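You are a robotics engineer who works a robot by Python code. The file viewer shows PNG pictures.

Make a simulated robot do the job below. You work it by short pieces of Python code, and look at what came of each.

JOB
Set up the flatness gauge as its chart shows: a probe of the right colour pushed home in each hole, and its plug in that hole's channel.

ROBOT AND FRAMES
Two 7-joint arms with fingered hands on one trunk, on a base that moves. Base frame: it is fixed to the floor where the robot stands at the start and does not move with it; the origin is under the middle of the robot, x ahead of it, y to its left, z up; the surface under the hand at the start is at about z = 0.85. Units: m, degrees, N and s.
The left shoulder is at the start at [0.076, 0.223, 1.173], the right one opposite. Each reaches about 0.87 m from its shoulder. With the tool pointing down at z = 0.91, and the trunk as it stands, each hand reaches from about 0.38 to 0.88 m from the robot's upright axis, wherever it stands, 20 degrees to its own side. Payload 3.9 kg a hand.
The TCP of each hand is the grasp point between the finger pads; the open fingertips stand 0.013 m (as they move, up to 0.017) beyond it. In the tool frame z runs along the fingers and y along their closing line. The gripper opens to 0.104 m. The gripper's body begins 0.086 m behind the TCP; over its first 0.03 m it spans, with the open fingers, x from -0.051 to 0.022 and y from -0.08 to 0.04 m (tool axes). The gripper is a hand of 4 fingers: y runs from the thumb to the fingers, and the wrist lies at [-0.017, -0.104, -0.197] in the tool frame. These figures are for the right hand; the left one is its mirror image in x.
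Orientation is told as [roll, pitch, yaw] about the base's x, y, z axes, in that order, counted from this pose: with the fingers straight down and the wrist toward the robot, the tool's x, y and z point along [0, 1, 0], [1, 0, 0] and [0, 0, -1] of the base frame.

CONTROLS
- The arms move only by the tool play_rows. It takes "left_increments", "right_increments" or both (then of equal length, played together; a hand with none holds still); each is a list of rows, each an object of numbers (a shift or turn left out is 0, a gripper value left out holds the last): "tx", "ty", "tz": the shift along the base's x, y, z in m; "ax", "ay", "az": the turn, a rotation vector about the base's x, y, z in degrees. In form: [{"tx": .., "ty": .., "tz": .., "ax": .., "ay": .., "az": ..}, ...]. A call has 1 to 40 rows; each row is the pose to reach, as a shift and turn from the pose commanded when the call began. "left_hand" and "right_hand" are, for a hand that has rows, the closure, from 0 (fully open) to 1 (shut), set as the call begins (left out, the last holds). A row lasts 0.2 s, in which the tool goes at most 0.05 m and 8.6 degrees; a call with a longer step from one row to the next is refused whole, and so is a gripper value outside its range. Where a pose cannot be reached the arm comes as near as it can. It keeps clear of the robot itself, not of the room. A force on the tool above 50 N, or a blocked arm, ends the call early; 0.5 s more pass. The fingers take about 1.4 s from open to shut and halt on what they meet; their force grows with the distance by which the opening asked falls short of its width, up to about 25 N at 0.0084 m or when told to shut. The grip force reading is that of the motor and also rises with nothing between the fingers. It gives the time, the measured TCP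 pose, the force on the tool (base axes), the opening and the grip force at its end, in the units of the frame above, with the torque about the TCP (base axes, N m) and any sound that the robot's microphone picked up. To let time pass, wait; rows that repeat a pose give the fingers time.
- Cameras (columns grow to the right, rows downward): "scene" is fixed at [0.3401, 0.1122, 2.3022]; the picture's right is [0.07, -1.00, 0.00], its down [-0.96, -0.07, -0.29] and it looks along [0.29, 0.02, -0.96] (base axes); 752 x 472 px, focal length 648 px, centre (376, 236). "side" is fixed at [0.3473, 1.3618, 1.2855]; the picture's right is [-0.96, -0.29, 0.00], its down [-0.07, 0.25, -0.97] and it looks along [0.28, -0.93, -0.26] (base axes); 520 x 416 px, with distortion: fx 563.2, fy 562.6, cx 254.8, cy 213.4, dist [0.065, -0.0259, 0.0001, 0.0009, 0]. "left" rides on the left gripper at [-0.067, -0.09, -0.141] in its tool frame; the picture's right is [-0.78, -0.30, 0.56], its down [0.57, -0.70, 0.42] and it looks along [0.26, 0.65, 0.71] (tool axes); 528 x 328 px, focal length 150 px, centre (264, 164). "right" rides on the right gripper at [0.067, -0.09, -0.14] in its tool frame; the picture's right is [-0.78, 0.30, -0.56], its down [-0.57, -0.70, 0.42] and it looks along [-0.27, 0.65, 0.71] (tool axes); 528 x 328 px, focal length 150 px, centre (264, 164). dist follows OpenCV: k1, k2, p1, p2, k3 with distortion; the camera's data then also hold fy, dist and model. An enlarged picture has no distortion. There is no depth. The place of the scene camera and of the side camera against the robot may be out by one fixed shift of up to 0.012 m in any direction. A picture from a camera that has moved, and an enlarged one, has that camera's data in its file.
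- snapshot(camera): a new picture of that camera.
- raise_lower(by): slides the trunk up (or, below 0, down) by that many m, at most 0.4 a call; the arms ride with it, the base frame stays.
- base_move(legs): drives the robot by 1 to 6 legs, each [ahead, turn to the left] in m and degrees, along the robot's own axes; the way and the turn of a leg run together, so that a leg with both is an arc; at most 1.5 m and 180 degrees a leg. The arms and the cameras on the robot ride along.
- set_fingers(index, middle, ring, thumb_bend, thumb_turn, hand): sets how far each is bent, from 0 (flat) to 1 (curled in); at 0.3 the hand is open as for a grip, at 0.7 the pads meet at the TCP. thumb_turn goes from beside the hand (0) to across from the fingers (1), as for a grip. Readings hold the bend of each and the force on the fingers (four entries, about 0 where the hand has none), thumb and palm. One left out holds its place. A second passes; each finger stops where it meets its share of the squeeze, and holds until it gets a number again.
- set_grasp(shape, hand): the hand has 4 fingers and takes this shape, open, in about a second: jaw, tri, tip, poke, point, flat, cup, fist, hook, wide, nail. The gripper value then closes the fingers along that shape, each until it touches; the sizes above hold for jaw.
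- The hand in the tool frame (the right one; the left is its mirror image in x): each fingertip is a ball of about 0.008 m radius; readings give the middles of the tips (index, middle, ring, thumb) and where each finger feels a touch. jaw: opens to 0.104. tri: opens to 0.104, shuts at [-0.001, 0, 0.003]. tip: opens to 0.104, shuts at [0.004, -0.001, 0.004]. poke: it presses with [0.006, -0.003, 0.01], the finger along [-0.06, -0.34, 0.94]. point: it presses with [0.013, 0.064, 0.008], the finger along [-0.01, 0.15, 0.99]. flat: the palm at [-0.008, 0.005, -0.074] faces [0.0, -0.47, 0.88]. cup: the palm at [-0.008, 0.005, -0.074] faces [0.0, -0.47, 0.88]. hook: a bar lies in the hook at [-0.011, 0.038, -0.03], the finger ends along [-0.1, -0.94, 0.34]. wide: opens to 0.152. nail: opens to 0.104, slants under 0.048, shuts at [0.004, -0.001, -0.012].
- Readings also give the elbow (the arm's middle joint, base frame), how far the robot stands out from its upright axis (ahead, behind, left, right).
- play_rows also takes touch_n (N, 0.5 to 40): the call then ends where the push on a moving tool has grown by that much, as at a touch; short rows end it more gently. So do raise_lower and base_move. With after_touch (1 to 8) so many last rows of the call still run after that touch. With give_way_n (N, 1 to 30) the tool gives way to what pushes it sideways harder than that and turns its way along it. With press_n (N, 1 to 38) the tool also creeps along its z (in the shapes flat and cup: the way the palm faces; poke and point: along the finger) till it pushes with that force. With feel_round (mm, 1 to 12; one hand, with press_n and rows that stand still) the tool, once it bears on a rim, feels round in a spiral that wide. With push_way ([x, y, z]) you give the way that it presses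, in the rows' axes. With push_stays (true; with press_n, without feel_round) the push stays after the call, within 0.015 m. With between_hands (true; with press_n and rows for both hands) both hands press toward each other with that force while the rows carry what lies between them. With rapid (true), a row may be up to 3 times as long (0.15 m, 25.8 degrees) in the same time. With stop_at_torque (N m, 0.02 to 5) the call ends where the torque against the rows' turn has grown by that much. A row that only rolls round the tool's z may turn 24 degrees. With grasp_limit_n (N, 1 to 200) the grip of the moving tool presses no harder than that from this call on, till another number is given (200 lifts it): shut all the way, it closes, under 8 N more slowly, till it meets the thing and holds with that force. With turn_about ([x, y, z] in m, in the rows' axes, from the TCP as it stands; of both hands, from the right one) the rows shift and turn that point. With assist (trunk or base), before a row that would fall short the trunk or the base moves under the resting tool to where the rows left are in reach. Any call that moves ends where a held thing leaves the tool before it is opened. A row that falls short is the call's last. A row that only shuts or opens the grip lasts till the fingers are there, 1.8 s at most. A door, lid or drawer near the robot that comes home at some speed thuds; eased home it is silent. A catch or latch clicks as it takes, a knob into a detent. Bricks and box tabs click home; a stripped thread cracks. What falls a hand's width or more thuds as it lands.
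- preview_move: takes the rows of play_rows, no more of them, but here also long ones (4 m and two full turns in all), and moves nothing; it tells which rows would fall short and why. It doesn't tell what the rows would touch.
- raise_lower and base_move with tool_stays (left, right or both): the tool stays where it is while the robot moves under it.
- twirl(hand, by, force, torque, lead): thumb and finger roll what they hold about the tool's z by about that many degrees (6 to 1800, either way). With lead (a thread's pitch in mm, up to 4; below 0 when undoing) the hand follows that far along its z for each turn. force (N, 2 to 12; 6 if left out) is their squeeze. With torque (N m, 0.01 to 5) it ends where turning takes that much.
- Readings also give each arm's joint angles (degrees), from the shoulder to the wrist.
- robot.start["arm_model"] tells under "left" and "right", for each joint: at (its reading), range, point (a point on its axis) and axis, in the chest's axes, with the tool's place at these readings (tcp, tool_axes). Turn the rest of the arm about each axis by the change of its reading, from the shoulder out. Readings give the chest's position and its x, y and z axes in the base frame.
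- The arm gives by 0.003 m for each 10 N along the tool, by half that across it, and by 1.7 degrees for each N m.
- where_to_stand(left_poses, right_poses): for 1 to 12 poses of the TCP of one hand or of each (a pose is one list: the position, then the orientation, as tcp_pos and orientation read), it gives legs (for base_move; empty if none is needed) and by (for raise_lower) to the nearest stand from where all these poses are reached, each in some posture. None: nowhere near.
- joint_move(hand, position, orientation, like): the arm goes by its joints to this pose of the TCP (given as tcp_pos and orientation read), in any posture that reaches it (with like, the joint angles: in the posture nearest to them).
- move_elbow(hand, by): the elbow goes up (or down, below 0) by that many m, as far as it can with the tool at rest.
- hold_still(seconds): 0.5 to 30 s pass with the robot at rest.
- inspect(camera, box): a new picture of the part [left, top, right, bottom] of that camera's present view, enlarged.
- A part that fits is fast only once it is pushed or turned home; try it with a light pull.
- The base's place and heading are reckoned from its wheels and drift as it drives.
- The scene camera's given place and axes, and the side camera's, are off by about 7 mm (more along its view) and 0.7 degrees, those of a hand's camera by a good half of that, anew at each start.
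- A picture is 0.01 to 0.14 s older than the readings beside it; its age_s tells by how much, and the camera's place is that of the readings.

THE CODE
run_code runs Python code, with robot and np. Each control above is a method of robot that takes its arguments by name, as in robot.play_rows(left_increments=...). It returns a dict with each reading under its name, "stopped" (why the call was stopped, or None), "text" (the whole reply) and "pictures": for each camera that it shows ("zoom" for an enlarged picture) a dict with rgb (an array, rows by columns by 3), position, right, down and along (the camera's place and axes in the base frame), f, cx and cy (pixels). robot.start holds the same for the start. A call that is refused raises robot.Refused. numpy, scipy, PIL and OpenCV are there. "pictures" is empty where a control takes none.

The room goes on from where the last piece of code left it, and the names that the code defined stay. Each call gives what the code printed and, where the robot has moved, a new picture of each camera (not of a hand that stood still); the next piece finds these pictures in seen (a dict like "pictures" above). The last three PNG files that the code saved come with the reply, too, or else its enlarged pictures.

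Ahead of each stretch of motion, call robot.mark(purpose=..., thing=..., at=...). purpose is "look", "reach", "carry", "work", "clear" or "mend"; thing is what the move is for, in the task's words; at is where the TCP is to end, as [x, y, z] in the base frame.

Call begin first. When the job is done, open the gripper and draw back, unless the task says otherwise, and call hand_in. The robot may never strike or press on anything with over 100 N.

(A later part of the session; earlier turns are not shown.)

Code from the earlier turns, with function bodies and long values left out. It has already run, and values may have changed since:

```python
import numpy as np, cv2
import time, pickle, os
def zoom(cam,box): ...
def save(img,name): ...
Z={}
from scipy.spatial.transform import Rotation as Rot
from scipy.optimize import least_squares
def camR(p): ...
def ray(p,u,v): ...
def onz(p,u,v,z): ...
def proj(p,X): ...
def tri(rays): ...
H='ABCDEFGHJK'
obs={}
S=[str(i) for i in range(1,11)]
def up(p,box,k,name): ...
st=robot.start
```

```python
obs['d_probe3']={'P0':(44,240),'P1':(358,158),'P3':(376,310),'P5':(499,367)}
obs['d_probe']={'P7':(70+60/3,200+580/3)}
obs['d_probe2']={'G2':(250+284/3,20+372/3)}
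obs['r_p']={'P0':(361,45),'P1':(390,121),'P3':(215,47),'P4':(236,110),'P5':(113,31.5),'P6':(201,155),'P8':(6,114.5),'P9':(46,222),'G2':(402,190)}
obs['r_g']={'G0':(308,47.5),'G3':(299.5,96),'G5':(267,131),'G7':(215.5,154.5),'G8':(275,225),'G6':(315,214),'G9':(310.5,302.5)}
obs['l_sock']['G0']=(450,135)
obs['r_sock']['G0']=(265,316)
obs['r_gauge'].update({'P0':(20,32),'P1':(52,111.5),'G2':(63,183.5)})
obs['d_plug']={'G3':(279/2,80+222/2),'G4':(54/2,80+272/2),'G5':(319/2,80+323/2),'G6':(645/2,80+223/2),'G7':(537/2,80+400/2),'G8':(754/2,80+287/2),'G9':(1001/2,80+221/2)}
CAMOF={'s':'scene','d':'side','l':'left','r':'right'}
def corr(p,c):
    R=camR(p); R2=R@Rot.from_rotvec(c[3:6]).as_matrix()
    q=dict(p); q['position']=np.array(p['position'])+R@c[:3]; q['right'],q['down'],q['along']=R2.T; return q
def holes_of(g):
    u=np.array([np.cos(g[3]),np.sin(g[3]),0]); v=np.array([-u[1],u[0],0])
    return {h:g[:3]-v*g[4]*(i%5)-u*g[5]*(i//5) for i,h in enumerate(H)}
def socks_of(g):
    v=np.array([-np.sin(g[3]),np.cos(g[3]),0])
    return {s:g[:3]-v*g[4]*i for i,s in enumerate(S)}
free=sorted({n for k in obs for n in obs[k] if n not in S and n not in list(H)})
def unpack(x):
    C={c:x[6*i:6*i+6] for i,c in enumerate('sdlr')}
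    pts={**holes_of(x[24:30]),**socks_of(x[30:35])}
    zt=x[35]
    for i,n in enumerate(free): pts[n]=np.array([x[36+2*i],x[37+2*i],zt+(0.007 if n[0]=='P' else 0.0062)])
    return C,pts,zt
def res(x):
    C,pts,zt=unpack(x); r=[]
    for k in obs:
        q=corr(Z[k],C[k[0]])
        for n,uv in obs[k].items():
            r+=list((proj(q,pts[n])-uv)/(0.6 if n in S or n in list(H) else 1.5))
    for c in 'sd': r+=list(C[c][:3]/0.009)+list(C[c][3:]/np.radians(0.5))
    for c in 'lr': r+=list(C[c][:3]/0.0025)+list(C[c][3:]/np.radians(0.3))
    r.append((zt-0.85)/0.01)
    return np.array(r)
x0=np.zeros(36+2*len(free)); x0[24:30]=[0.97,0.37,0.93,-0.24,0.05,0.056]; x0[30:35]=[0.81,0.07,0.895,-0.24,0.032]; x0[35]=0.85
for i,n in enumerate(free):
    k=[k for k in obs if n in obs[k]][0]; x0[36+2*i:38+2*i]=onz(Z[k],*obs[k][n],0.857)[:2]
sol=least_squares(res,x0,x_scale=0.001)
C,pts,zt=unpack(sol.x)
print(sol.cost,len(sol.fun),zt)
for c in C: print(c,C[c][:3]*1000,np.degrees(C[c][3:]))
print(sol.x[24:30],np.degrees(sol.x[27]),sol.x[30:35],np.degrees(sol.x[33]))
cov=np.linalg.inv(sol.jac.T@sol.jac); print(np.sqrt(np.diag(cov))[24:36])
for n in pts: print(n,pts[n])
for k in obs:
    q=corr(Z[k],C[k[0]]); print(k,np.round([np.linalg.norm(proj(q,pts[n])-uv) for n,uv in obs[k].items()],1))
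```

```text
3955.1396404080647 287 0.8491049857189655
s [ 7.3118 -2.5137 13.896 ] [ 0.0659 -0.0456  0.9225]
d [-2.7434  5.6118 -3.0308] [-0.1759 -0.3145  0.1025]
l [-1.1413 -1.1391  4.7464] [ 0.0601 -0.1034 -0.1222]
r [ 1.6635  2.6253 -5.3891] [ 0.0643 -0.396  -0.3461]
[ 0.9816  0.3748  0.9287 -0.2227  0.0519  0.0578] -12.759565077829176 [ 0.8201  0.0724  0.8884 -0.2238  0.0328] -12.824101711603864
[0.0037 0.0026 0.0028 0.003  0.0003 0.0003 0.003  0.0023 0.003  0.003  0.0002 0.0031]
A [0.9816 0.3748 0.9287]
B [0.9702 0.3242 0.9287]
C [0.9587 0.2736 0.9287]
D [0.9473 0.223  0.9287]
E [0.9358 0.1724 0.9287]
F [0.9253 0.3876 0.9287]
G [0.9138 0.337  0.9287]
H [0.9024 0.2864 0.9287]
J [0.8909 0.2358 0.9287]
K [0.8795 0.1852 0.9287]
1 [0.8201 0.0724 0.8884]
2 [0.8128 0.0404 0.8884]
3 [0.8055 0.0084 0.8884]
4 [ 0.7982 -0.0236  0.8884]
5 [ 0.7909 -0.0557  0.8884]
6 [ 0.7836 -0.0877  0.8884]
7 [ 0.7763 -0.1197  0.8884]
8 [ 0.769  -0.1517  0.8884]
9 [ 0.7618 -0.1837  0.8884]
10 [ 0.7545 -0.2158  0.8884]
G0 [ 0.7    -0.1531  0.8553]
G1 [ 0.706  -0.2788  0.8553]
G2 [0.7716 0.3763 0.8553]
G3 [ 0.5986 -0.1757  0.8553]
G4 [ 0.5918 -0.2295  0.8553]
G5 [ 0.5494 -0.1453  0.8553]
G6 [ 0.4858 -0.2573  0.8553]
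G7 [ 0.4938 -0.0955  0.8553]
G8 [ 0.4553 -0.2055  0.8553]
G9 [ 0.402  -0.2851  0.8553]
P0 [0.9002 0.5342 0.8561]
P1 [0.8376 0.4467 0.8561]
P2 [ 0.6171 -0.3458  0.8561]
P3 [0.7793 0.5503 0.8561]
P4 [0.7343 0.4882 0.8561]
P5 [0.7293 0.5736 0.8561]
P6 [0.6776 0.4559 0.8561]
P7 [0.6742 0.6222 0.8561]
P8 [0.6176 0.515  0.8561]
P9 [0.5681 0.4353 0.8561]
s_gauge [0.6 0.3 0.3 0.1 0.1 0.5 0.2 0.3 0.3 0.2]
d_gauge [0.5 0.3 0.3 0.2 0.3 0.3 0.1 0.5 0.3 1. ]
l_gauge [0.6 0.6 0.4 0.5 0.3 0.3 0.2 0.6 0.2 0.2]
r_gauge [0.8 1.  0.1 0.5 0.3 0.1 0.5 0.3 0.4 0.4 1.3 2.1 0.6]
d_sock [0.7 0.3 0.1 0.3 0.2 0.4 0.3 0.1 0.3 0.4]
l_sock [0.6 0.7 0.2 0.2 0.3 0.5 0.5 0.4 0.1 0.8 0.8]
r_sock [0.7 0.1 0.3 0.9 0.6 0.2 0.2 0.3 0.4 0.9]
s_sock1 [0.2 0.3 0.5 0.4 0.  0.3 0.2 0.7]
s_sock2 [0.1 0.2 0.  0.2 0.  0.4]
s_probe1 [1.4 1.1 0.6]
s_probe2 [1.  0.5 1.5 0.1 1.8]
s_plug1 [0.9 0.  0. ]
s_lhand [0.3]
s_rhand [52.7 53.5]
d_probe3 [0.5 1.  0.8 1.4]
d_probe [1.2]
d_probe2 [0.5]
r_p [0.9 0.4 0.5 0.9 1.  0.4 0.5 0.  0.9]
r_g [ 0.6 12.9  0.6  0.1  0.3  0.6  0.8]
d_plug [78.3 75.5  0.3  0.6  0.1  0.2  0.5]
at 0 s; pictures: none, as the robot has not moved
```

```python
obs['d_plug']['G3'],obs['d_plug']['G4']=obs['d_plug']['G4'],obs['d_plug']['G3']
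sol=least_squares(res,sol.x,x_scale=0.001)
C,pts,zt=unpack(sol.x)
print(sol.cost,len(sol.fun),zt)
for c in C: print(c,C[c][:3]*1000,np.degrees(C[c][3:]))
print(sol.x[24:30],np.degrees(sol.x[27]),sol.x[30:35],np.degrees(sol.x[33]))
for n in pts: print(n,pts[n])
for k in ['s_rhand','r_g','d_plug']:
    q=corr(Z[k],C[k[0]]); print(k,np.round([np.linalg.norm(proj(q,pts[n])-uv) for n,uv in obs[k].items()],1))
sc=corr(robot.start['pictures']['scene'],C['s'])
for nm,uv,z in [('tFL',(120,298),zt),('tFR',(580,430),zt),('tBL',(214,61),zt),('tBR',(626,165),zt)]:
    print(nm,onz(sc,*uv,z))
# box top corners, chart
def T(pairs): return tri([ray(corr(Z[k],C[k[0]]),*uv) for k,uv in pairs])
print('box top FL',T([('s_sock1',(62,155)),('d_sock',(60,196)),('r_sock',(141,25))]))
print('box top FR',T([('s_sock2',(592,368)),('d_sock',(433,46))]))
print('box bot FR',T([('s_sock2',(536,427)),('d_sock',(431,203))]))
print('plate FL',T([('d_gauge',(166,260)),('r_gauge',(104,29)),('l_gauge',(96,277))]))
print('plate FR',T([('r_gauge',(326,261)),('l_gauge',(409,83))]))
sd=corr(robot.start['pictures']['side'],C['d'])
print('chart TL',tri([ray(sc,320,14),ray(sd,63,103)]),'TR',tri([ray(sc,528,64),ray(sd,179,94)]))
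print('chart BR',tri([ray(sc,491,168),ray(sd,209,191)]),'BL',tri([ray(sc,317,124),ray(sd,106,230)]))
```

```text
32.658963379736065 287 0.8492965420113323
s [-2.4704 -3.2992 13.3367] [0.0488 0.3625 0.9189]
d [-0.0486  3.2731 -3.6124] [-0.2466 -0.4153  0.0706]
l [-1.0993 -1.4317  4.8593] [ 0.1118 -0.0676 -0.1232]
r [ 1.8962  3.0862 -5.0919] [ 0.1103 -0.3263 -0.3645]
[ 0.9817  0.3739  0.9291 -0.2226  0.0518  0.0578] -12.751905926470831 [ 0.8203  0.0717  0.8886 -0.2231  0.0329] -12.784673763532448
A [0.9817 0.3739 0.9291]
B [0.9703 0.3233 0.9291]
C [0.9588 0.2728 0.9291]
D [0.9474 0.2223 0.9291]
E [0.936  0.1717 0.9291]
F [0.9253 0.3866 0.9291]
G [0.9139 0.3361 0.9291]
H [0.9025 0.2856 0.9291]
J [0.891  0.235  0.9291]
K [0.8796 0.1845 0.9291]
1 [0.8203 0.0717 0.8886]
2 [0.813  0.0396 0.8886]
3 [0.8058 0.0076 0.8886]
4 [ 0.7985 -0.0245  0.8886]
5 [ 0.7912 -0.0566  0.8886]
6 [ 0.7839 -0.0886  0.8886]
7 [ 0.7767 -0.1207  0.8886]
8 [ 0.7694 -0.1528  0.8886]
9 [ 0.7621 -0.1848  0.8886]
10 [ 0.7548 -0.2169  0.8886]
G0 [ 0.7003 -0.1542  0.8555]
G1 [ 0.7061 -0.2805  0.8555]
G2 [0.7716 0.3751 0.8555]
G3 [ 0.6176 -0.1729  0.8555]
G4 [ 0.5727 -0.2343  0.8555]
G5 [ 0.5497 -0.1463  0.8555]
G6 [ 0.4862 -0.2582  0.8555]
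G7 [ 0.4939 -0.0967  0.8555]
G8 [ 0.4555 -0.2065  0.8555]
G9 [ 0.4024 -0.2861  0.8555]
P0 [0.9003 0.5327 0.8563]
P1 [0.8377 0.4454 0.8563]
P2 [ 0.617  -0.3475  0.8563]
P3 [0.7793 0.5487 0.8563]
P4 [0.7346 0.4869 0.8563]
P5 [0.7292 0.5719 0.8563]
P6 [0.678  0.4548 0.8563]
P7 [0.6741 0.6203 0.8563]
P8 [0.618  0.5138 0.8563]
P9 [0.5683 0.4339 0.8563]
s_rhand [0.5 1. ]
r_g [0.7 0.8 0.5 0.5 0.6 0.8 0.6]
d_plug [1.5 0.8 0.3 0.7 0.5 0.4 0.3]
tFL [0.6036 0.7042 0.8493]
tFR [ 0.371  -0.3209  0.8493]
tBL [1.2187 0.5676 0.8493]
tBR [ 0.9883 -0.4549  0.8493]
box top FL (array([0.8272, 0.0947, 0.9327]), [np.float64(0.00043319712561931044), np.float64(0.0011997023095851982), np.float64(0.0014171268802800775)])
box top FR (array([ 0.7515, -0.2421,  0.9315]), [np.float64(9.495370194265806e-05), np.float64(9.495370194269128e-05)])
box bot FR (array([ 0.7515, -0.2417,  0.8498]), [np.float64(8.611091290551246e-05), np.float64(8.611091290560041e-05)])
plate FL (array([0.9007, 0.4412, 0.9282]), [np.float64(0.0005184845660287857), np.float64(0.0012755609754542875), np.float64(0.001466397686714265)])
plate FR (array([0.8332, 0.1534, 0.9298]), [np.float64(0.0010833219414468028), np.float64(0.0010833219414466224)])
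chart TL (array([1.1289, 0.2656, 1.1935]), [np.float64(0.0026832637899194263), np.float64(0.002683263789919434)]) TR (array([ 1.0346, -0.143 ,  1.1945]), [np.float64(0.0004044968855973745), np.float64(0.00040449688559745595)])
chart BR (array([ 0.9365, -0.1183,  0.9203]), [np.float64(0.003091543754292925), np.float64(0.003091543754292887)]) BL (array([1.0295, 0.2876, 0.9118]), [np.float64(0.0025209942195408373), np.float64(0.0025209942195403437)])
at 0 s; pictures: none, as the robot has not moved
```

```python
AM=robot.start['arm_model']
def rodr(a,t):
    K=np.array([[0,-a[2],a[1]],[a[2],0,-a[0]],[-a[1],a[0],0]]); return np.eye(3)+np.sin(t)*K+(1-np.cos(t))*K@K
ARM={}
for h in ('left','right'):
    m=AM[h]; ax=np.array(m['axis']); ax/=np.linalg.norm(ax,axis=1)[:,None]
    Rt=np.array(m['tool_axes']).T; U_,_,V_=np.linalg.svd(Rt)
    ARM[h]=dict(q0=np.radians(m['at']),lim=np.radians(m['range']),p=np.array(m['point']),a=ax,tcp=np.array(m['tcp']),R=U_@V_)
def fk(h,q,full=False):
    A=ARM[h]; R=np.eye(3); t=np.zeros(3); P=[];AX=[]
    for i in range(7):
        P.append(R@A['p'][i]+t); AX.append(R@A['a'][i])
        Ri=rodr(A['a'][i],q[i]-A['q0'][i]); t=R@(A['p'][i]-Ri@A['p'][i])+t; R=R@Ri
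    p=R@A['tcp']+t; Rr=R@A['R']
    if full: return p,Rr,np.array(P),np.array(AX)
    return p,Rr
def ik(h,p,R,q,it=60,center=0.02):
    A=ARM[h]; q=q.copy(); lo,hi=A['lim'].T; mid=(lo+hi)/2; hw=(hi-lo)/2
    for k in range(it):
        pp,RR,P,AX=fk(h,q,True)
        e=np.r_[p-pp,0.3*Rot.from_matrix(R@RR.T).as_rotvec()]
        J=np.vstack([np.cross(AX,pp-P).T,0.3*AX.T])
        Ji=J.T@np.linalg.inv(J@J.T+1e-4*np.eye(6))
        s=(q-mid)/hw; g=-(s**5)/hw*(center*10 if k<it-8 else 0)
        dq=Ji@e+(np.eye(7)-Ji@J)@g
        n=np.abs(dq).max()
        if n>0.3: dq*=0.3/n
        q=np.clip(q+dq,lo,hi)
    pp,RR=fk(h,q); err=np.linalg.norm(p-pp)+0.3*Rot.from_matrix(R@RR.T).magnitude()
    return q,err,np.degrees(np.minimum(q-lo,hi-q).min())
R0=np.array([[0,1,0],[1,0,0],[0,0,-1.]]).T
def Rori(o): return Rot.from_euler('xyz',o,degrees=True).as_matrix()@R0
def oriR(R): return Rot.from_matrix(R@R0.T).as_euler('xyz',degrees=True)
def Rz(d): return Rot.from_euler('z',d,degrees=True).as_matrix()
def Rx(d): return Rot.from_euler('x',d,degrees=True).as_matrix()
def Ry(d): return Rot.from_euler('y',d,degrees=True).as_matrix()
for h in ARM:
    print(h,fk(h,ARM[h]['q0']))
    q=np.zeros(7); p,R,P,AX=fk(h,q,True); print(p,R,P,AX,sep='\n')
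YT=-12.76
uT=Rz(YT)[:,0]; vT=Rz(YT)[:,1]
def uv(p): return np.array([p@uT,p@vT,p[2]])
def xy(u,v,z): return u*uT+v*vT+np.array([0,0,z])
for n in pts: print(n,uv(pts[n]))
```

```text
left (array([ 0.4915,  0.3545, -0.0552]), array([[ 0.    ,  1.    ,  0.0001],
       [ 1.    ,  0.    ,  0.    ],
       [ 0.    ,  0.0001, -1.    ]]))
[ 0.0349  0.2676 -0.8496]
[[-0.0001  0.7988 -0.6016]
 [ 1.     -0.     -0.0001]
 [-0.0001 -0.6016 -0.7988]]
[[ 0.0698  0.1534  0.0001]
 [ 0.0698  0.223   0.0001]
 [ 0.0698  0.223  -0.0866]
 [ 0.0996  0.2229 -0.289 ]
 [ 0.0698  0.223  -0.3981]
 [ 0.0698  0.2845 -0.6298]
 [ 0.0698  0.2845 -0.6848]]
[[ 0.0001 -0.9553 -0.2956]
 [ 1.      0.0001  0.0002]
 [-0.0002  0.      1.    ]
 [-0.     -1.      0.    ]
 [-0.0001  0.      1.    ]
 [ 0.0001 -1.      0.0001]
 [-0.0002  0.0001  1.    ]]
right (array([ 0.5025, -0.0497, -0.01  ]), array([[-0.0002,  1.    ,  0.0003],
       [ 1.    ,  0.0002,  0.    ],
       [-0.    ,  0.0003, -1.    ]]))
[ 0.0351 -0.2676 -0.8497]
[[-0.      0.7987 -0.6017]
 [ 1.      0.0002  0.0002]
 [ 0.0003 -0.6017 -0.7987]]
[[ 0.0698 -0.1536  0.0001]
 [ 0.0698 -0.2231  0.0001]
 [ 0.0698 -0.2232 -0.0866]
 [ 0.0996 -0.2231 -0.289 ]
 [ 0.0699 -0.223  -0.3981]
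 [ 0.0699 -0.2845 -0.6299]
 [ 0.0699 -0.2845 -0.6849]]
[[-0.0001 -0.9554  0.2954]
 [-1.      0.     -0.0002]
 [ 0.0003  0.0003 -1.    ]
 [-0.0001 -1.     -0.0003]
 [ 0.0001  0.0003 -1.    ]
 [-0.0001 -1.     -0.0003]
 [ 0.0001  0.0003 -1.    ]]
A [0.8749 0.5815 0.9291]
B [0.8749 0.5297 0.9291]
C [0.8749 0.4778 0.9291]
D [0.8749 0.426  0.9291]
E [0.8749 0.3742 0.9291]
F [0.8171 0.5815 0.9291]
G [0.8171 0.5297 0.9291]
H [0.8171 0.4778 0.9291]
J [0.8171 0.426  0.9291]
K [0.8171 0.3742 0.9291]
1 [0.7842 0.2511 0.8886]
2 [0.7842 0.2182 0.8886]
3 [0.7842 0.1853 0.8886]
4 [0.7842 0.1525 0.8886]
5 [0.7842 0.1196 0.8886]
6 [0.7842 0.0867 0.8886]
7 [0.7841 0.0538 0.8886]
8 [0.7841 0.0209 0.8886]
9 [ 0.7841 -0.012   0.8886]
10 [ 0.7841 -0.0448  0.8886]
G0 [0.717  0.0043 0.8555]
G1 [ 0.7506 -0.1176  0.8555]
G2 [0.6697 0.5362 0.8555]
G3 [ 0.6405 -0.0322  0.8555]
G4 [ 0.6103 -0.102   0.8555]
G5 [ 0.5684 -0.0213  0.8555]
G6 [ 0.5312 -0.1444  0.8555]
G7 [0.503  0.0148 0.8555]
G8 [ 0.4899 -0.1008  0.8555]
G9 [ 0.4556 -0.1901  0.8555]
P0 [0.7604 0.7184 0.8563]
P1 [0.7186 0.6194 0.8563]
P2 [ 0.6785 -0.2027  0.8563]
P3 [0.6389 0.7072 0.8563]
P4 [0.6089 0.6371 0.8563]
P5 [0.5849 0.7188 0.8563]
P6 [0.5608 0.5933 0.8563]
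P7 [0.5205 0.7538 0.8563]
P8 [0.4893 0.6376 0.8563]
P9 [0.4584 0.5487 0.8563]
at 0 s; pictures: none, as the robot has not moved
```

```python
def SP(k,u,v,z): return onz(corr(Z[k],C[k[0]]),u,v,z)
zp=zt+0.007
a=[SP('s_probe2',*p,zp) for p in [(34,325),(52,331),(100,346.5),(203,376),(226,385)]]
print('probe',[np.linalg.norm(p-a[0]) for p in a])
a=[SP('s_plug1',*p,zp) for p in [(220,150.5),(144,149.5),(68,148.5),(43,148.5)]]
print('plug',[np.linalg.norm(p-a[0]) for p in a])
print('w',np.linalg.norm(SP('s_plug1',105,132.5,zp)-SP('s_plug1',105,165.5,zp)),np.linalg.norm(SP('s_probe2',155,342,zp)-SP('s_probe2',144,378,zp)),np.linalg.norm(SP('s_plug1',185,142.5,zp)-SP('s_plug1',185,158,zp)))
UP=np.array([0,0,1.])
def Rgrasp(h,d,y,th):
    # d: direction of the part (to its tip), y: closing line; tip on the ring side
    d=d/np.linalg.norm(d); y=y-d*(y@d); y/=np.linalg.norm(y); s=1 if h=='left' else -1
    t=np.radians(th); dt=np.array([s*np.cos(t),0,np.sin(t)]); yt=np.array([0,1.,0])
    return np.stack([d,y,np.cross(d,y)],1)@np.stack([dt,yt,np.cross(dt,yt)],1).T
def best_ik(h,p,R,base,seeds):
    # base: x,y,heading,chest z
    Rb=Rz(base[2]); pc=Rb.T@(p-np.array([base[0],base[1],base[3]])); Rc=Rb.T@R
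    out=[]
    for s in seeds:
        q,e,m=ik(h,pc,Rc,s,it=40)
        out.append((q,e,m))
    return out
thL,thR=45,50
PL={n:(pts[n]-vT*0.052,Rgrasp('left',vT,uT,thL)) for n in ['P0','P1','P7','P9']}
for n in 'AEFK': PL[n]=(pts[n]+UP*0.03,Rgrasp('left',-UP,Rz(20)@uT,thL))
PR={n:(pts[n]+vT*0.048,Rgrasp('right',-vT,uT,thR)) for n in ['G0','G1','G7','G9']}
for n in ['1','10']: PR[n]=(pts[n]-uT*0.02,Rgrasp('right',uT,vT,thR))
def flip(q):
    q=q.copy(); q[4]+=np.pi*(-1 if q[4]>0 else 1); q[5]*=-1; q[6]+=np.pi*(-1 if q[6]>0 else 1); return q
t0=time.time()
for (bu,bv,hd,cz) in [(0.0,0.27,0,1.17),(0.0,0.27,0,1.35),(0.1,0.27,0,1.17),(0.1,0.27,0,1.3),(0.1,0.27,0,1.42)]:
    b=xy(bu,bv,0); base=(b[0],b[1],YT+hd,cz); print('---',bu,bv,hd,cz)
    for h,PP in (('left',PL),('right',PR)):
        for br,s in (('cur',ARM[h]['q0']),('flip',flip(ARM[h]['q0']))):
            txt=''
            for n,(p,R) in PP.items():
                q,e,m=best_ik(h,p,R,base,[s])[0]
                txt+=f"{n}:{'X%.0f'%(e*1000) if e>0.002 else '%.0f'%m}({np.degrees(q[5]):.0f}) "
            print(h,br,txt)
print(time.time()-t0)
```

```text
probe [np.float64(0.0), np.float64(0.007395178265320032), np.float64(0.02700623900308698), np.float64(0.06838936373109669), np.float64(0.07795091703481519)]
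plug [np.float64(0.0), np.float64(0.028658001486592918), np.float64(0.05731865656325726), np.float64(0.0667509623100574)]
w 0.01278462950200484 0.014227007784580317 0.0060057314164503025
--- 0.0 0.27 0 1.17
left cur P0:51(-62) P1:38(-77) P7:28(-78) P9:4(-111) A:X53(-42) E:19(-33) F:48(-51) K:48(-46) 
left flip P0:17(53) P1:20(68) P7:6(74) P9:12(103) A:X198(54) E:X30(33) F:X47(48) K:31(40) 
right cur G0:31(72) G1:28(59) G7:20(95) G9:3(83) 1:15(-12) 10:X946(75) 
right flip G0:33(-82) G1:47(-68) G7:7(-108) G9:14(-84) 1:55(-8) 10:51(-42) 
--- 0.0 0.27 0 1.35
left cur P0:X130(-29) P1:17(-48) P7:55(-60) P9:27(-88) A:X143(-30) E:X60(-13) F:X47(-31) K:24(-20) 
left flip P0:X135(40) P1:X19(43) P7:X25(64) P9:10(89) A:X658(43) E:X223(30) F:X499(42) K:X182(21) 
right cur G0:X93(51) G1:X129(41) G7:19(86) G9:0(76) 1:X45(-27) 10:X221(-44) 
right flip G0:X48(-50) G1:X91(-39) G7:20(-95) G9:38(-77) 1:21(18) 10:X51(52) 
--- 0.1 0.27 0 1.17
left cur P0:40(-75) P1:26(-89) P7:13(-78) P9:7(-108) A:60(-55) E:51(-51) F:56(-59) K:49(-56) 
left flip P0:13(68) P1:14(81) P7:3(76) P9:3(112) A:4(51) E:41(43) F:14(52) K:36(48) 
right cur G0:28(84) G1:20(73) G7:14(101) G9:X38(87) 1:11(8) 10:X810(65) 
right flip G0:20(-95) G1:34(-81) G7:X6(-115) G9:0(-87) 1:44(-21) 10:45(-28) 
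--- 0.1 0.27 0 1.3
left cur P0:54(-61) P1:39(-76) P7:34(-65) P9:20(-95) A:51(-43) E:43(-35) F:55(-46) K:46(-40) 
left flip P0:9(57) P1:11(71) P7:X110(75) P9:12(103) A:X123(41) E:26(27) F:X31(39) K:37(32) 
right cur G0:22(76) G1:16(64) G7:17(98) G9:X18(88) 1:0(6) 10:X16(-29) 
right flip G0:30(-85) G1:44(-71) G7:4(-111) G9:24(-85) 1:61(-8) 10:57(25) 
--- 0.1 0.27 0 1.42
left cur P0:15(-38) P1:42(-58) P7:53(-52) P9:33(-82) A:X49(-34) E:29(-14) F:47(-35) K:38(-22) 
left flip P0:11(35) P1:14(56) P7:X71(70) P9:9(93) A:X541(46) E:X295(18) F:X289(38) K:4(13) 
right cur G0:18(60) G1:11(45) G7:17(90) G9:0(82) 1:X87(-6) 10:X51(-43) 
right flip G0:33(-67) G1:23(-51) G7:17(-98) G9:37(-78) 1:38(10) 10:32(40) 
5.219986438751221
at 0 s; pictures: none, as the robot has not moved
```

```python
print('base front',onz(sc,400,467,0.25),onz(sc,400,467,0.35))
qL0=ARM['left']['q0']; qR0=np.radians([17.3,62.7,16.5,130,64.2,-102.8,32.8])
print(np.degrees(flip(ARM['right']['q0'])))
PL={n:(pts[n]-vT*0.055,Rgrasp('left',vT,uT,thL)) for n in ['P0','P4','P7','P9']}
for n in 'AEK': PL[n]=(pts[n]+UP*0.06,Rgrasp('left',-UP,Rz(10)@uT,thL))
PL['G2']=(pts['G2']-vT*0.048,Rgrasp('left',vT,uT,thR))
for n in ['8']: PL[n]=(pts[n]-uT*0.02,Rgrasp('left',uT,-vT,thR))
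PR={n:(pts[n]+vT*0.048,Rgrasp('right',-vT,uT,thR)) for n in ['G0','G1','G5','G7','G9']}
for n in ['1','10']: PR[n]=(pts[n]-uT*0.02,Rgrasp('right',uT,vT,thR))
PR['P2']=(pts['P2']+vT*0.055,Rgrasp('right',-vT,uT,thL))
PR['J']=(pts['J']+UP*0.03,Rgrasp('right',-UP,Rz(-30)@uT,thL))
sL=qL0; sR=flip(ARM['right']['q0'])
sR2=qL0*np.array([1,1,-1,1,-1,1,-1])
print(fk('right',sR2))
for (bu,bv,hd,cz) in [(0.06,0.27,0,1.25),(0.06,0.22,0,1.25),(0.1,0.22,0,1.33),(0.1,0.15,8,1.33),(0.14,0.2,0,1.38),(0.1,0.1,12.7,1.3)]:
    b=xy(bu,bv,0); base=(b[0],b[1],YT+hd,cz); print('---',bu,bv,hd,cz)
    for h,PP,ss in (('left',PL,[sL]),('right',PR,[sR,sR2])):
        for s in ss:
            txt=''
            for n,(p,R) in PP.items():
                q,e,m=best_ik(h,p,R,base,[s])[0]
                txt+=f"{n}:{'X%.0f'%(e*1000) if e>0.002 else '%.0f'%m}({np.degrees(q[5]):.0f}) "
            print(h,txt)
```

```text
base front [0.2479 0.0357 0.25  ] [0.2528 0.0396 0.35  ]
[ 87.04  58.74 -47.51 107.44  72.78 -98.32  62.7 ]
(array([ 0.3828, -0.407 ,  0.1288]), array([[ 0.1987,  0.9098, -0.3645],
       [-0.5619, -0.199 , -0.8029],
       [-0.803 ,  0.3643,  0.4716]]))
--- 0.06 0.27 0 1.25
left P0:53(-62) P4:30(-85) P7:30(-71) P9:13(-102) A:X19(-50) E:45(-42) K:50(-47) G2:24(-91) 8:3(-4) 
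right G0:31(-84) G1:45(-70) G5:15(-100) G7:4(-111) G9:18(-85) 1:63(-9) 10:38(28) P2:48(-67) J:26(-43) 
right G0:32(-78) G1:42(-66) G5:31(-84) G7:28(-87) G9:25(-69) 1:60(-18) 10:49(27) P2:51(-64) J:12(-42) 
--- 0.06 0.22 0 1.25
left P0:58(-57) P4:36(-79) P7:33(-64) P9:20(-95) A:X45(-54) E:48(-45) K:53(-49) G2:28(-87) 8:24(-15) 
right G0:29(-86) G1:40(-75) G5:11(-104) G7:3(-112) G9:17(-94) 1:56(-12) 10:44(20) P2:42(-73) J:14(-36) 
right G0:27(-80) G1:38(-69) G5:28(-87) G7:24(-91) G9:25(-75) 1:52(-21) 10:48(19) P2:46(-69) J:6(-33) 
--- 0.1 0.22 0 1.33
left P0:53(-51) P4:43(-72) P7:43(-54) P9:29(-86) A:X29(-51) E:48(-39) K:51(-43) G2:33(-82) 8:16(-8) 
right G0:31(-84) G1:43(-72) G5:13(-102) G7:3(-112) G9:23(-92) 1:51(-7) 10:68(19) P2:45(-70) J:12(-34) 
right G0:27(-76) G1:38(-65) G5:32(-83) G7:28(-87) G9:35(-72) 1:49(-12) 10:67(20) P2:49(-63) J:4(-30) 
--- 0.1 0.15 8 1.33
left P0:31(-37) P4:53(-62) P7:53(-45) P9:35(-75) A:X99(-54) E:23(-41) K:48(-44) G2:42(-73) 8:19(-7) 
right G0:26(-89) G1:35(-80) G5:7(-108) G7:2(-113) G9:12(-103) 1:51(-14) 10:64(11) P2:36(-79) J:X15(-28) 
right G0:25(-82) G1:37(-72) G5:26(-89) G7:22(-93) G9:34(-80) 1:47(-17) 10:64(10) P2:45(-70) J:X9(-35) 
--- 0.14 0.2 0 1.38
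left P0:50(-45) P4:51(-64) P7:40(-41) P9:37(-78) A:X19(-51) E:48(-38) K:50(-40) G2:38(-77) 8:16(-6) 
right G0:31(-84) G1:42(-73) G5:12(-103) G7:4(-111) G9:22(-93) 1:44(-6) 10:67(19) P2:43(-72) J:5(-30) 
right G0:24(-76) G1:36(-65) G5:32(-83) G7:28(-87) G9:42(-73) 1:43(-8) 10:64(21) P2:49(-62) J:3(-29) 
--- 0.1 0.1 12.7 1.3
left P0:17(-28) P4:57(-58) P7:54(-42) P9:31(-71) A:X131(-58) E:X27(-45) K:47(-48) G2:46(-69) 8:27(-10) 
right G0:20(-95) G1:27(-88) G5:5(-110) G7:6(-109) G9:1(-114) 1:54(-22) 10:55(3) P2:28(-87) J:X20(-32) 
right G0:24(-88) G1:36(-79) G5:21(-94) G7:17(-98) G9:29(-86) 1:47(-25) 10:51(0) P2:38(-77) J:X11(-39)
at 0 s; pictures: none, as the robot has not moved
```

```python
b=xy(0.10,0.27,0); ang=np.degrees(np.arctan2(b[1],b[0])); dist=np.hypot(b[0],b[1]); print(b,ang,dist)
robot.mark(purpose='reach',thing='first red lead (probe and plug)',at=[float(v) for v in pts['P0']-vT*0.055])
r=robot.base_move(legs=[[0,round(ang,1)],[round(dist,3),0],[0,round(YT-ang,1)]])
print(r['text'])
r=robot.raise_lower(by=0.10)
print(r['text'])
last=r
```

```text
[0.1572 0.2412 0.    ] 56.91686317033706 0.28792360097775943
time_s: 7.8
left_tcp_pos: [0.7162, 0.4712, 1.1151]
left_orientation: [0.0, 0.0, -13.9]
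left_wrist_force: [-0.6, -0.3, 0.3]
left_wrist_torque: [0.01, -0.02, -0.01]
left_grip_width: 0.1037
left_finger_force: 0.1
left_shape: jaw
left_bend: [0.3, 0.3, 0.3, 0.3, 0.98]
left_finger forces: [0.0, 0.0, 0.1, 0.0, 0.1, 0.0]
left_fingertips: [[-0.0122, 0.0592, 0.0038], [0.0104, 0.0596, 0.0043], [0.0358, 0.0595, 0.0004], [-0.0002, -0.0595, 0.0004]]
left_joint angles: [17.2, 62.7, 16.5, 130.0, 64.2, -102.8, 32.7]
left_elbow: [0.4242, 0.6688, 1.0631]
right_tcp_pos: [0.6278, 0.0754, 1.1625]
right_orientation: [0.1, 0.1, -13.9]
right_wrist_force: [0.4, -0.9, 1.3]
right_wrist_torque: [0.04, -0.02, -0.03]
right_grip_width: 0.1035
right_finger_force: 0.1
right_shape: jaw
right_bend: [0.3, 0.3, 0.3, 0.3, 0.98]
right_finger forces: [0.0, 0.0, 0.1, 0.0, 0.1, 0.0]
right_fingertips: [[0.0122, 0.0588, 0.0028], [-0.011, 0.0598, 0.004], [-0.0346, 0.0598, -0.0003], [-0.0001, -0.0603, 0.0009]]
right_joint angles: [87.1, 58.7, -47.5, 107.5, -107.2, 98.3, -117.3]
right_elbow: [0.3699, -0.2019, 1.2523]
trunk travel left (down, up): [-0.625, 0.315]
robot x, y, heading: [0.1539, 0.2457, -13.8]
stands out: [0.58, 0.237, 0.559, 0.454]
chest position: [0.1521, 0.2456, 1.1716]
chest axes: [[0.9705, -0.2411, -0.0001], [0.2411, 0.9705, -0.0002], [0.0002, 0.0002, 1.0]]
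time_s: 9.6
left_tcp_pos: [0.7136, 0.4716, 1.2157]
left_orientation: [0.0, 0.1, -13.8]
left_wrist_force: [-0.7, 0.3, -0.4]
left_wrist_torque: [-0.01, 0.03, 0.0]
left_grip_width: 0.1037
left_finger_force: 0.1
left_shape: jaw
left_bend: [0.3, 0.3, 0.3, 0.3, 0.98]
left_finger forces: [0.1, 0.0, 0.0, 0.0, 0.1, 0.1]
left_fingertips: [[-0.0122, 0.0592, 0.0038], [0.0104, 0.0596, 0.0043], [0.0358, 0.0595, 0.0004], [-0.0002, -0.0595, 0.0004]]
left_joint angles: [17.2, 62.9, 16.5, 130.0, 64.3, -102.7, 32.8]
left_elbow: [0.4219, 0.6717, 1.1655]
right_tcp_pos: [0.6279, 0.0771, 1.2614]
right_orientation: [0.1, 0.1, -13.9]
right_wrist_force: [-0.1, -0.3, 1.2]
right_wrist_torque: [-0.03, 0.0, 0.0]
right_grip_width: 0.1035
right_finger_force: 0.1
right_shape: jaw
right_bend: [0.3, 0.3, 0.3, 0.3, 0.98]
right_finger forces: [0.0, 0.0, 0.0, 0.0, 0.1, 0.0]
right_fingertips: [[0.0122, 0.0588, 0.0028], [-0.011, 0.0598, 0.004], [-0.0346, 0.0598, -0.0003], [-0.0001, -0.0603, 0.0009]]
right_joint angles: [87.1, 58.8, -47.6, 107.5, -107.1, 98.3, -117.2]
right_elbow: [0.3753, -0.2044, 1.3494]
trunk travel left (down, up): [-0.725, 0.215]
robot x, y, heading: [0.1539, 0.2457, -13.7]
stands out: [0.58, 0.237, 0.559, 0.455]
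chest position: [0.1522, 0.2439, 1.2715]
chest axes: [[0.9707, -0.2404, -0.0004], [0.2404, 0.9707, -0.0001], [0.0004, 0.0, 1.0]]
at 10 s; pictures: scene, right, left, side
```

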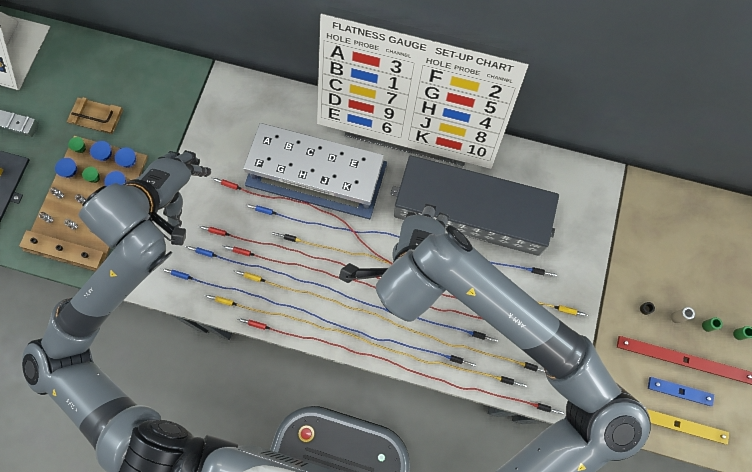

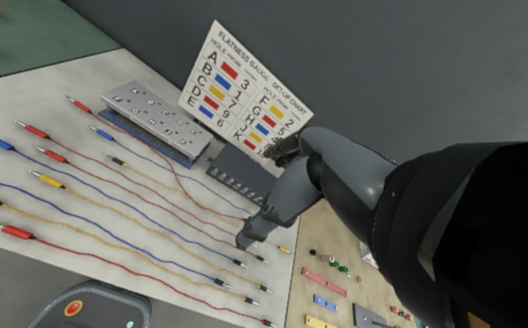

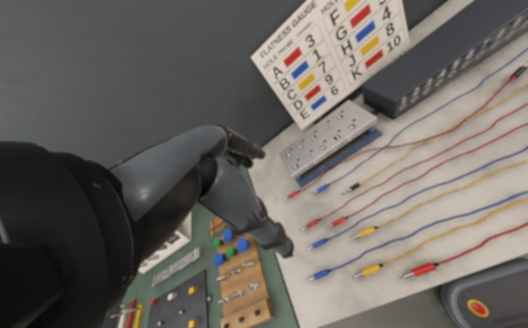

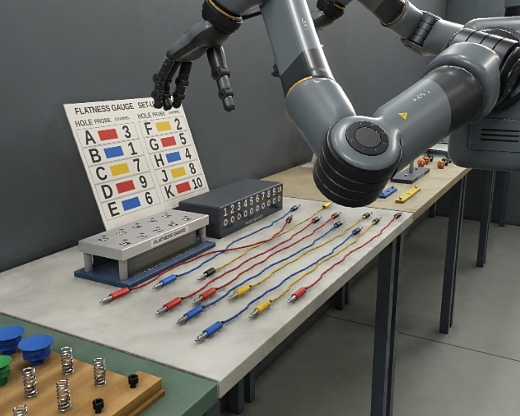

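```python
def zoom_at(cam,X,half,pic=None,c=None):
    p=pic if pic is not None else robot.snapshot(camera=cam)['pictures'][cam]
    q=corr(p,C[{'scene':'s','side':'d','left':'l','right':'r'}[cam]])
    u=proj(q,X).reshape(-1,2); Hh,W=p['rgb'].shape[:2]
    lo=u.min(0)-half; hi=u.max(0)+half; cen=(lo+hi)/2; w=max(hi[0]-lo[0],(hi[1]-lo[1])*W/Hh,W/6); h=w*Hh/W
    x0=np.clip(cen[0]-w/2,0,W-w); y0=np.clip(cen[1]-h/2,0,Hh-h)
    return zoom(cam,[round(x0),round(y0),round(x0+w),round(y0+h)])
def overlay(p,cam,X,name,k=2,col=(0,255,0)):
    q=corr(p,C[cam]); im=cv2.resize(p['rgb'],None,fx=k,fy=k,interpolation=cv2.INTER_CUBIC)
    for u in proj(q,np.array(X)).reshape(-1,2):
        c=((u+0.5)*k-0.5); cv2.drawMarker(im,(int(round(c[0])),int(round(c[1]))),col,cv2.MARKER_CROSS,7,1)
    if name: save(im,name)
    return im
HP=np.array([pts[h] for h in H]); SPt=np.array([pts[s] for s in S])
Z['l_g1']=zoom_at('left',HP,10,seen['left']); Z['r_g1']=zoom_at('right',HP,10,seen['right']); Z['r_s1']=zoom_at('right',SPt,10,seen['right'])
overlay(Z['l_g1'],'l',HP,'a.png'); overlay(Z['r_g1'],'r',HP,'b.png'); overlay(Z['r_s1'],'r',SPt,'c.png')
print(Z['l_g1']['position'],seen['left']['position'],Z['l_g1']['cx'],Z['l_g1']['f'])
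```

```text
[0.6115 0.4276 1.3562] [0.6115 0.4276 1.3562] -14.3 713.3
at 10 s; pictures: a.png, b.png, c.png
```

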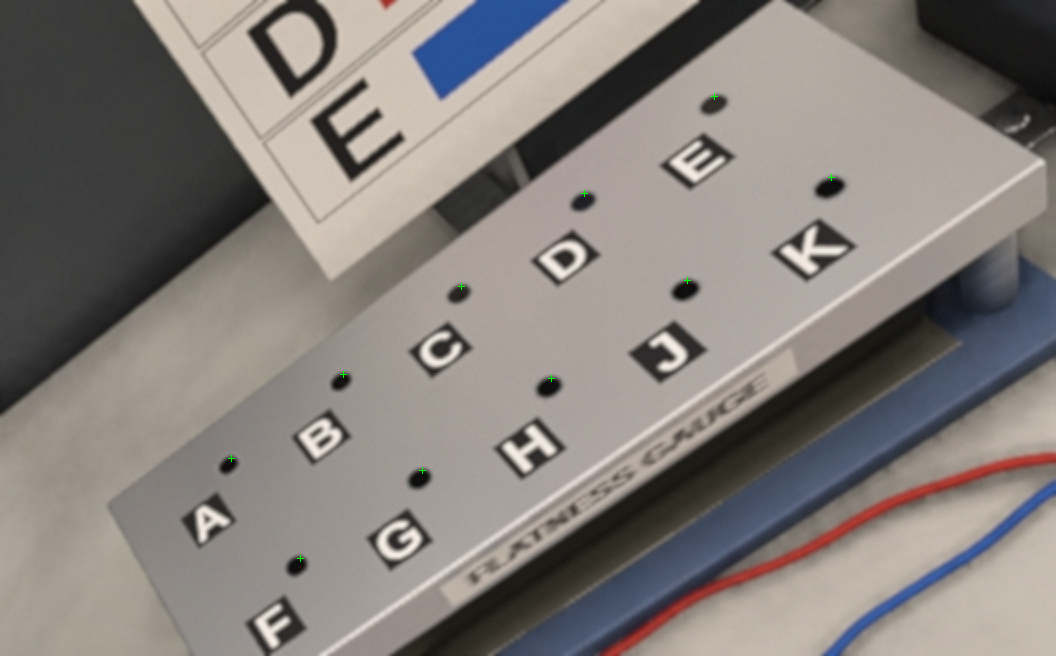

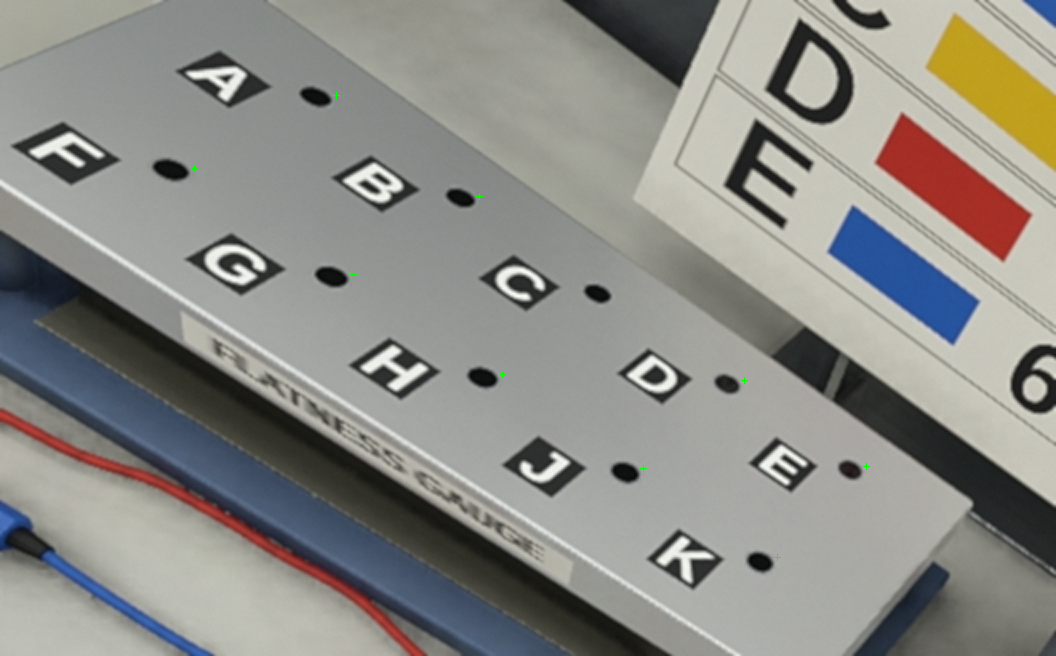

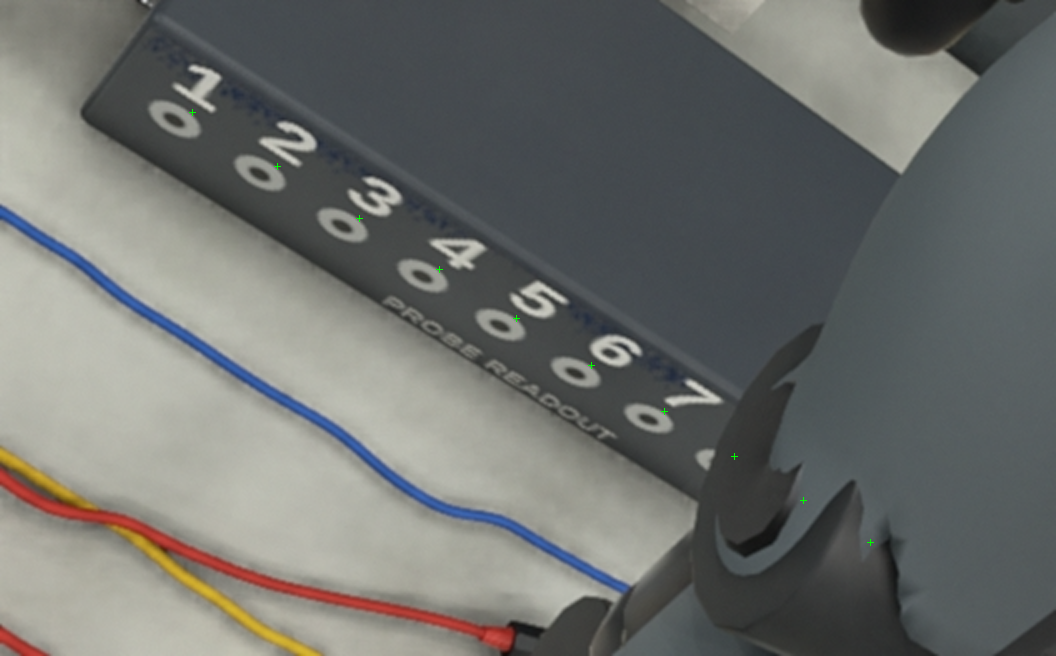

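```python
def blob(p,u,v,rad,dark=True):
    g=p['rgb'].astype(float).mean(2)
    for _ in range(4):
        x0,y0=int(round(u-rad)),int(round(v-rad)); 
        if x0<0 or y0<0 or x0+2*rad+1>g.shape[1] or y0+2*rad+1>g.shape[0]: return None
        w=g[y0:y0+2*rad+1,x0:x0+2*rad+1]; yy,xx=np.mgrid[y0:y0+w.shape[0],x0:x0+w.shape[1]]
        m=(xx-u)**2+(yy-v)**2<=rad**2
        w=-w if dark else w
        bg=np.percentile(w[m],25); top=np.percentile(w[m],97)
        ww=np.clip((w-bg)/(top-bg+1e-6)-0.3,0,0.4)*m
        u,v=(ww*xx).sum()/ww.sum(),(ww*yy).sum()/ww.sum()
    return (u,v)
def addobs(k,guess,rad,dark=True):
    obs.setdefault(k,{})
    for n,g in guess.items():
        b=blob(Z[k],g[0],g[1],rad,dark)
        if b is not None: obs[k][n]=b
half=lambda L:[(a/2,b/2) for a,b in L]
addobs('l_g1',dict(zip(H,half([(229,465),(341,381),(459,293),(583,201),(713,104),(297,565),(419,478),(548,386),(685,290),(829,187)]))),10)
addobs('r_g1',dict(zip(H,half([(315,97),(460,198),(597,293),(727,384),(850,469),(171,169),(331,277),(482,377),(625,472),(760,562)]))),13)
obs['r_s1']=dict(zip(S[:7],[(a/2-0.25,b/2-0.25) for a,b in [(175,119),(260,173),(342,225),(422,276),(500,325),(575,372),(648,418)]]))
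old=dict(obs['s_gauge']); addobs('s_gauge',old,18); print({n:np.round(np.array(obs['s_gauge'][n])-old[n],1) for n in old})
Z['l_p1']=zoom('left',[280,170,450,290]); Z['r_p1']=zoom('right',[0,85,150,245]); Z['r_q1']=zoom('right',[195,225,305,328])
overlay(Z['l_p1'],'l',[pts[n] for n in free],'a.png'); overlay(Z['r_p1'],'r',[pts[n] for n in free],'b.png'); overlay(Z['r_q1'],'r',[pts[n] for n in free],'c.png');
```

```text
{'A': array([-0.3, -0.3]), 'B': array([-0.1, -0.5]), 'C': array([-0.5, -0.6]), 'D': array([-0.1, -0.4]), 'E': array([-0.2, -0.1]), 'F': array([-0.2, -0.4]), 'G': array([-0.3, -0.6]), 'H': array([-0.3, -0.4]), 'J': array([-0.1, -0.4]), 'K': array([ 0.1, -0.3])}
at 10 s; pictures: a.png, b.png, c.png
```

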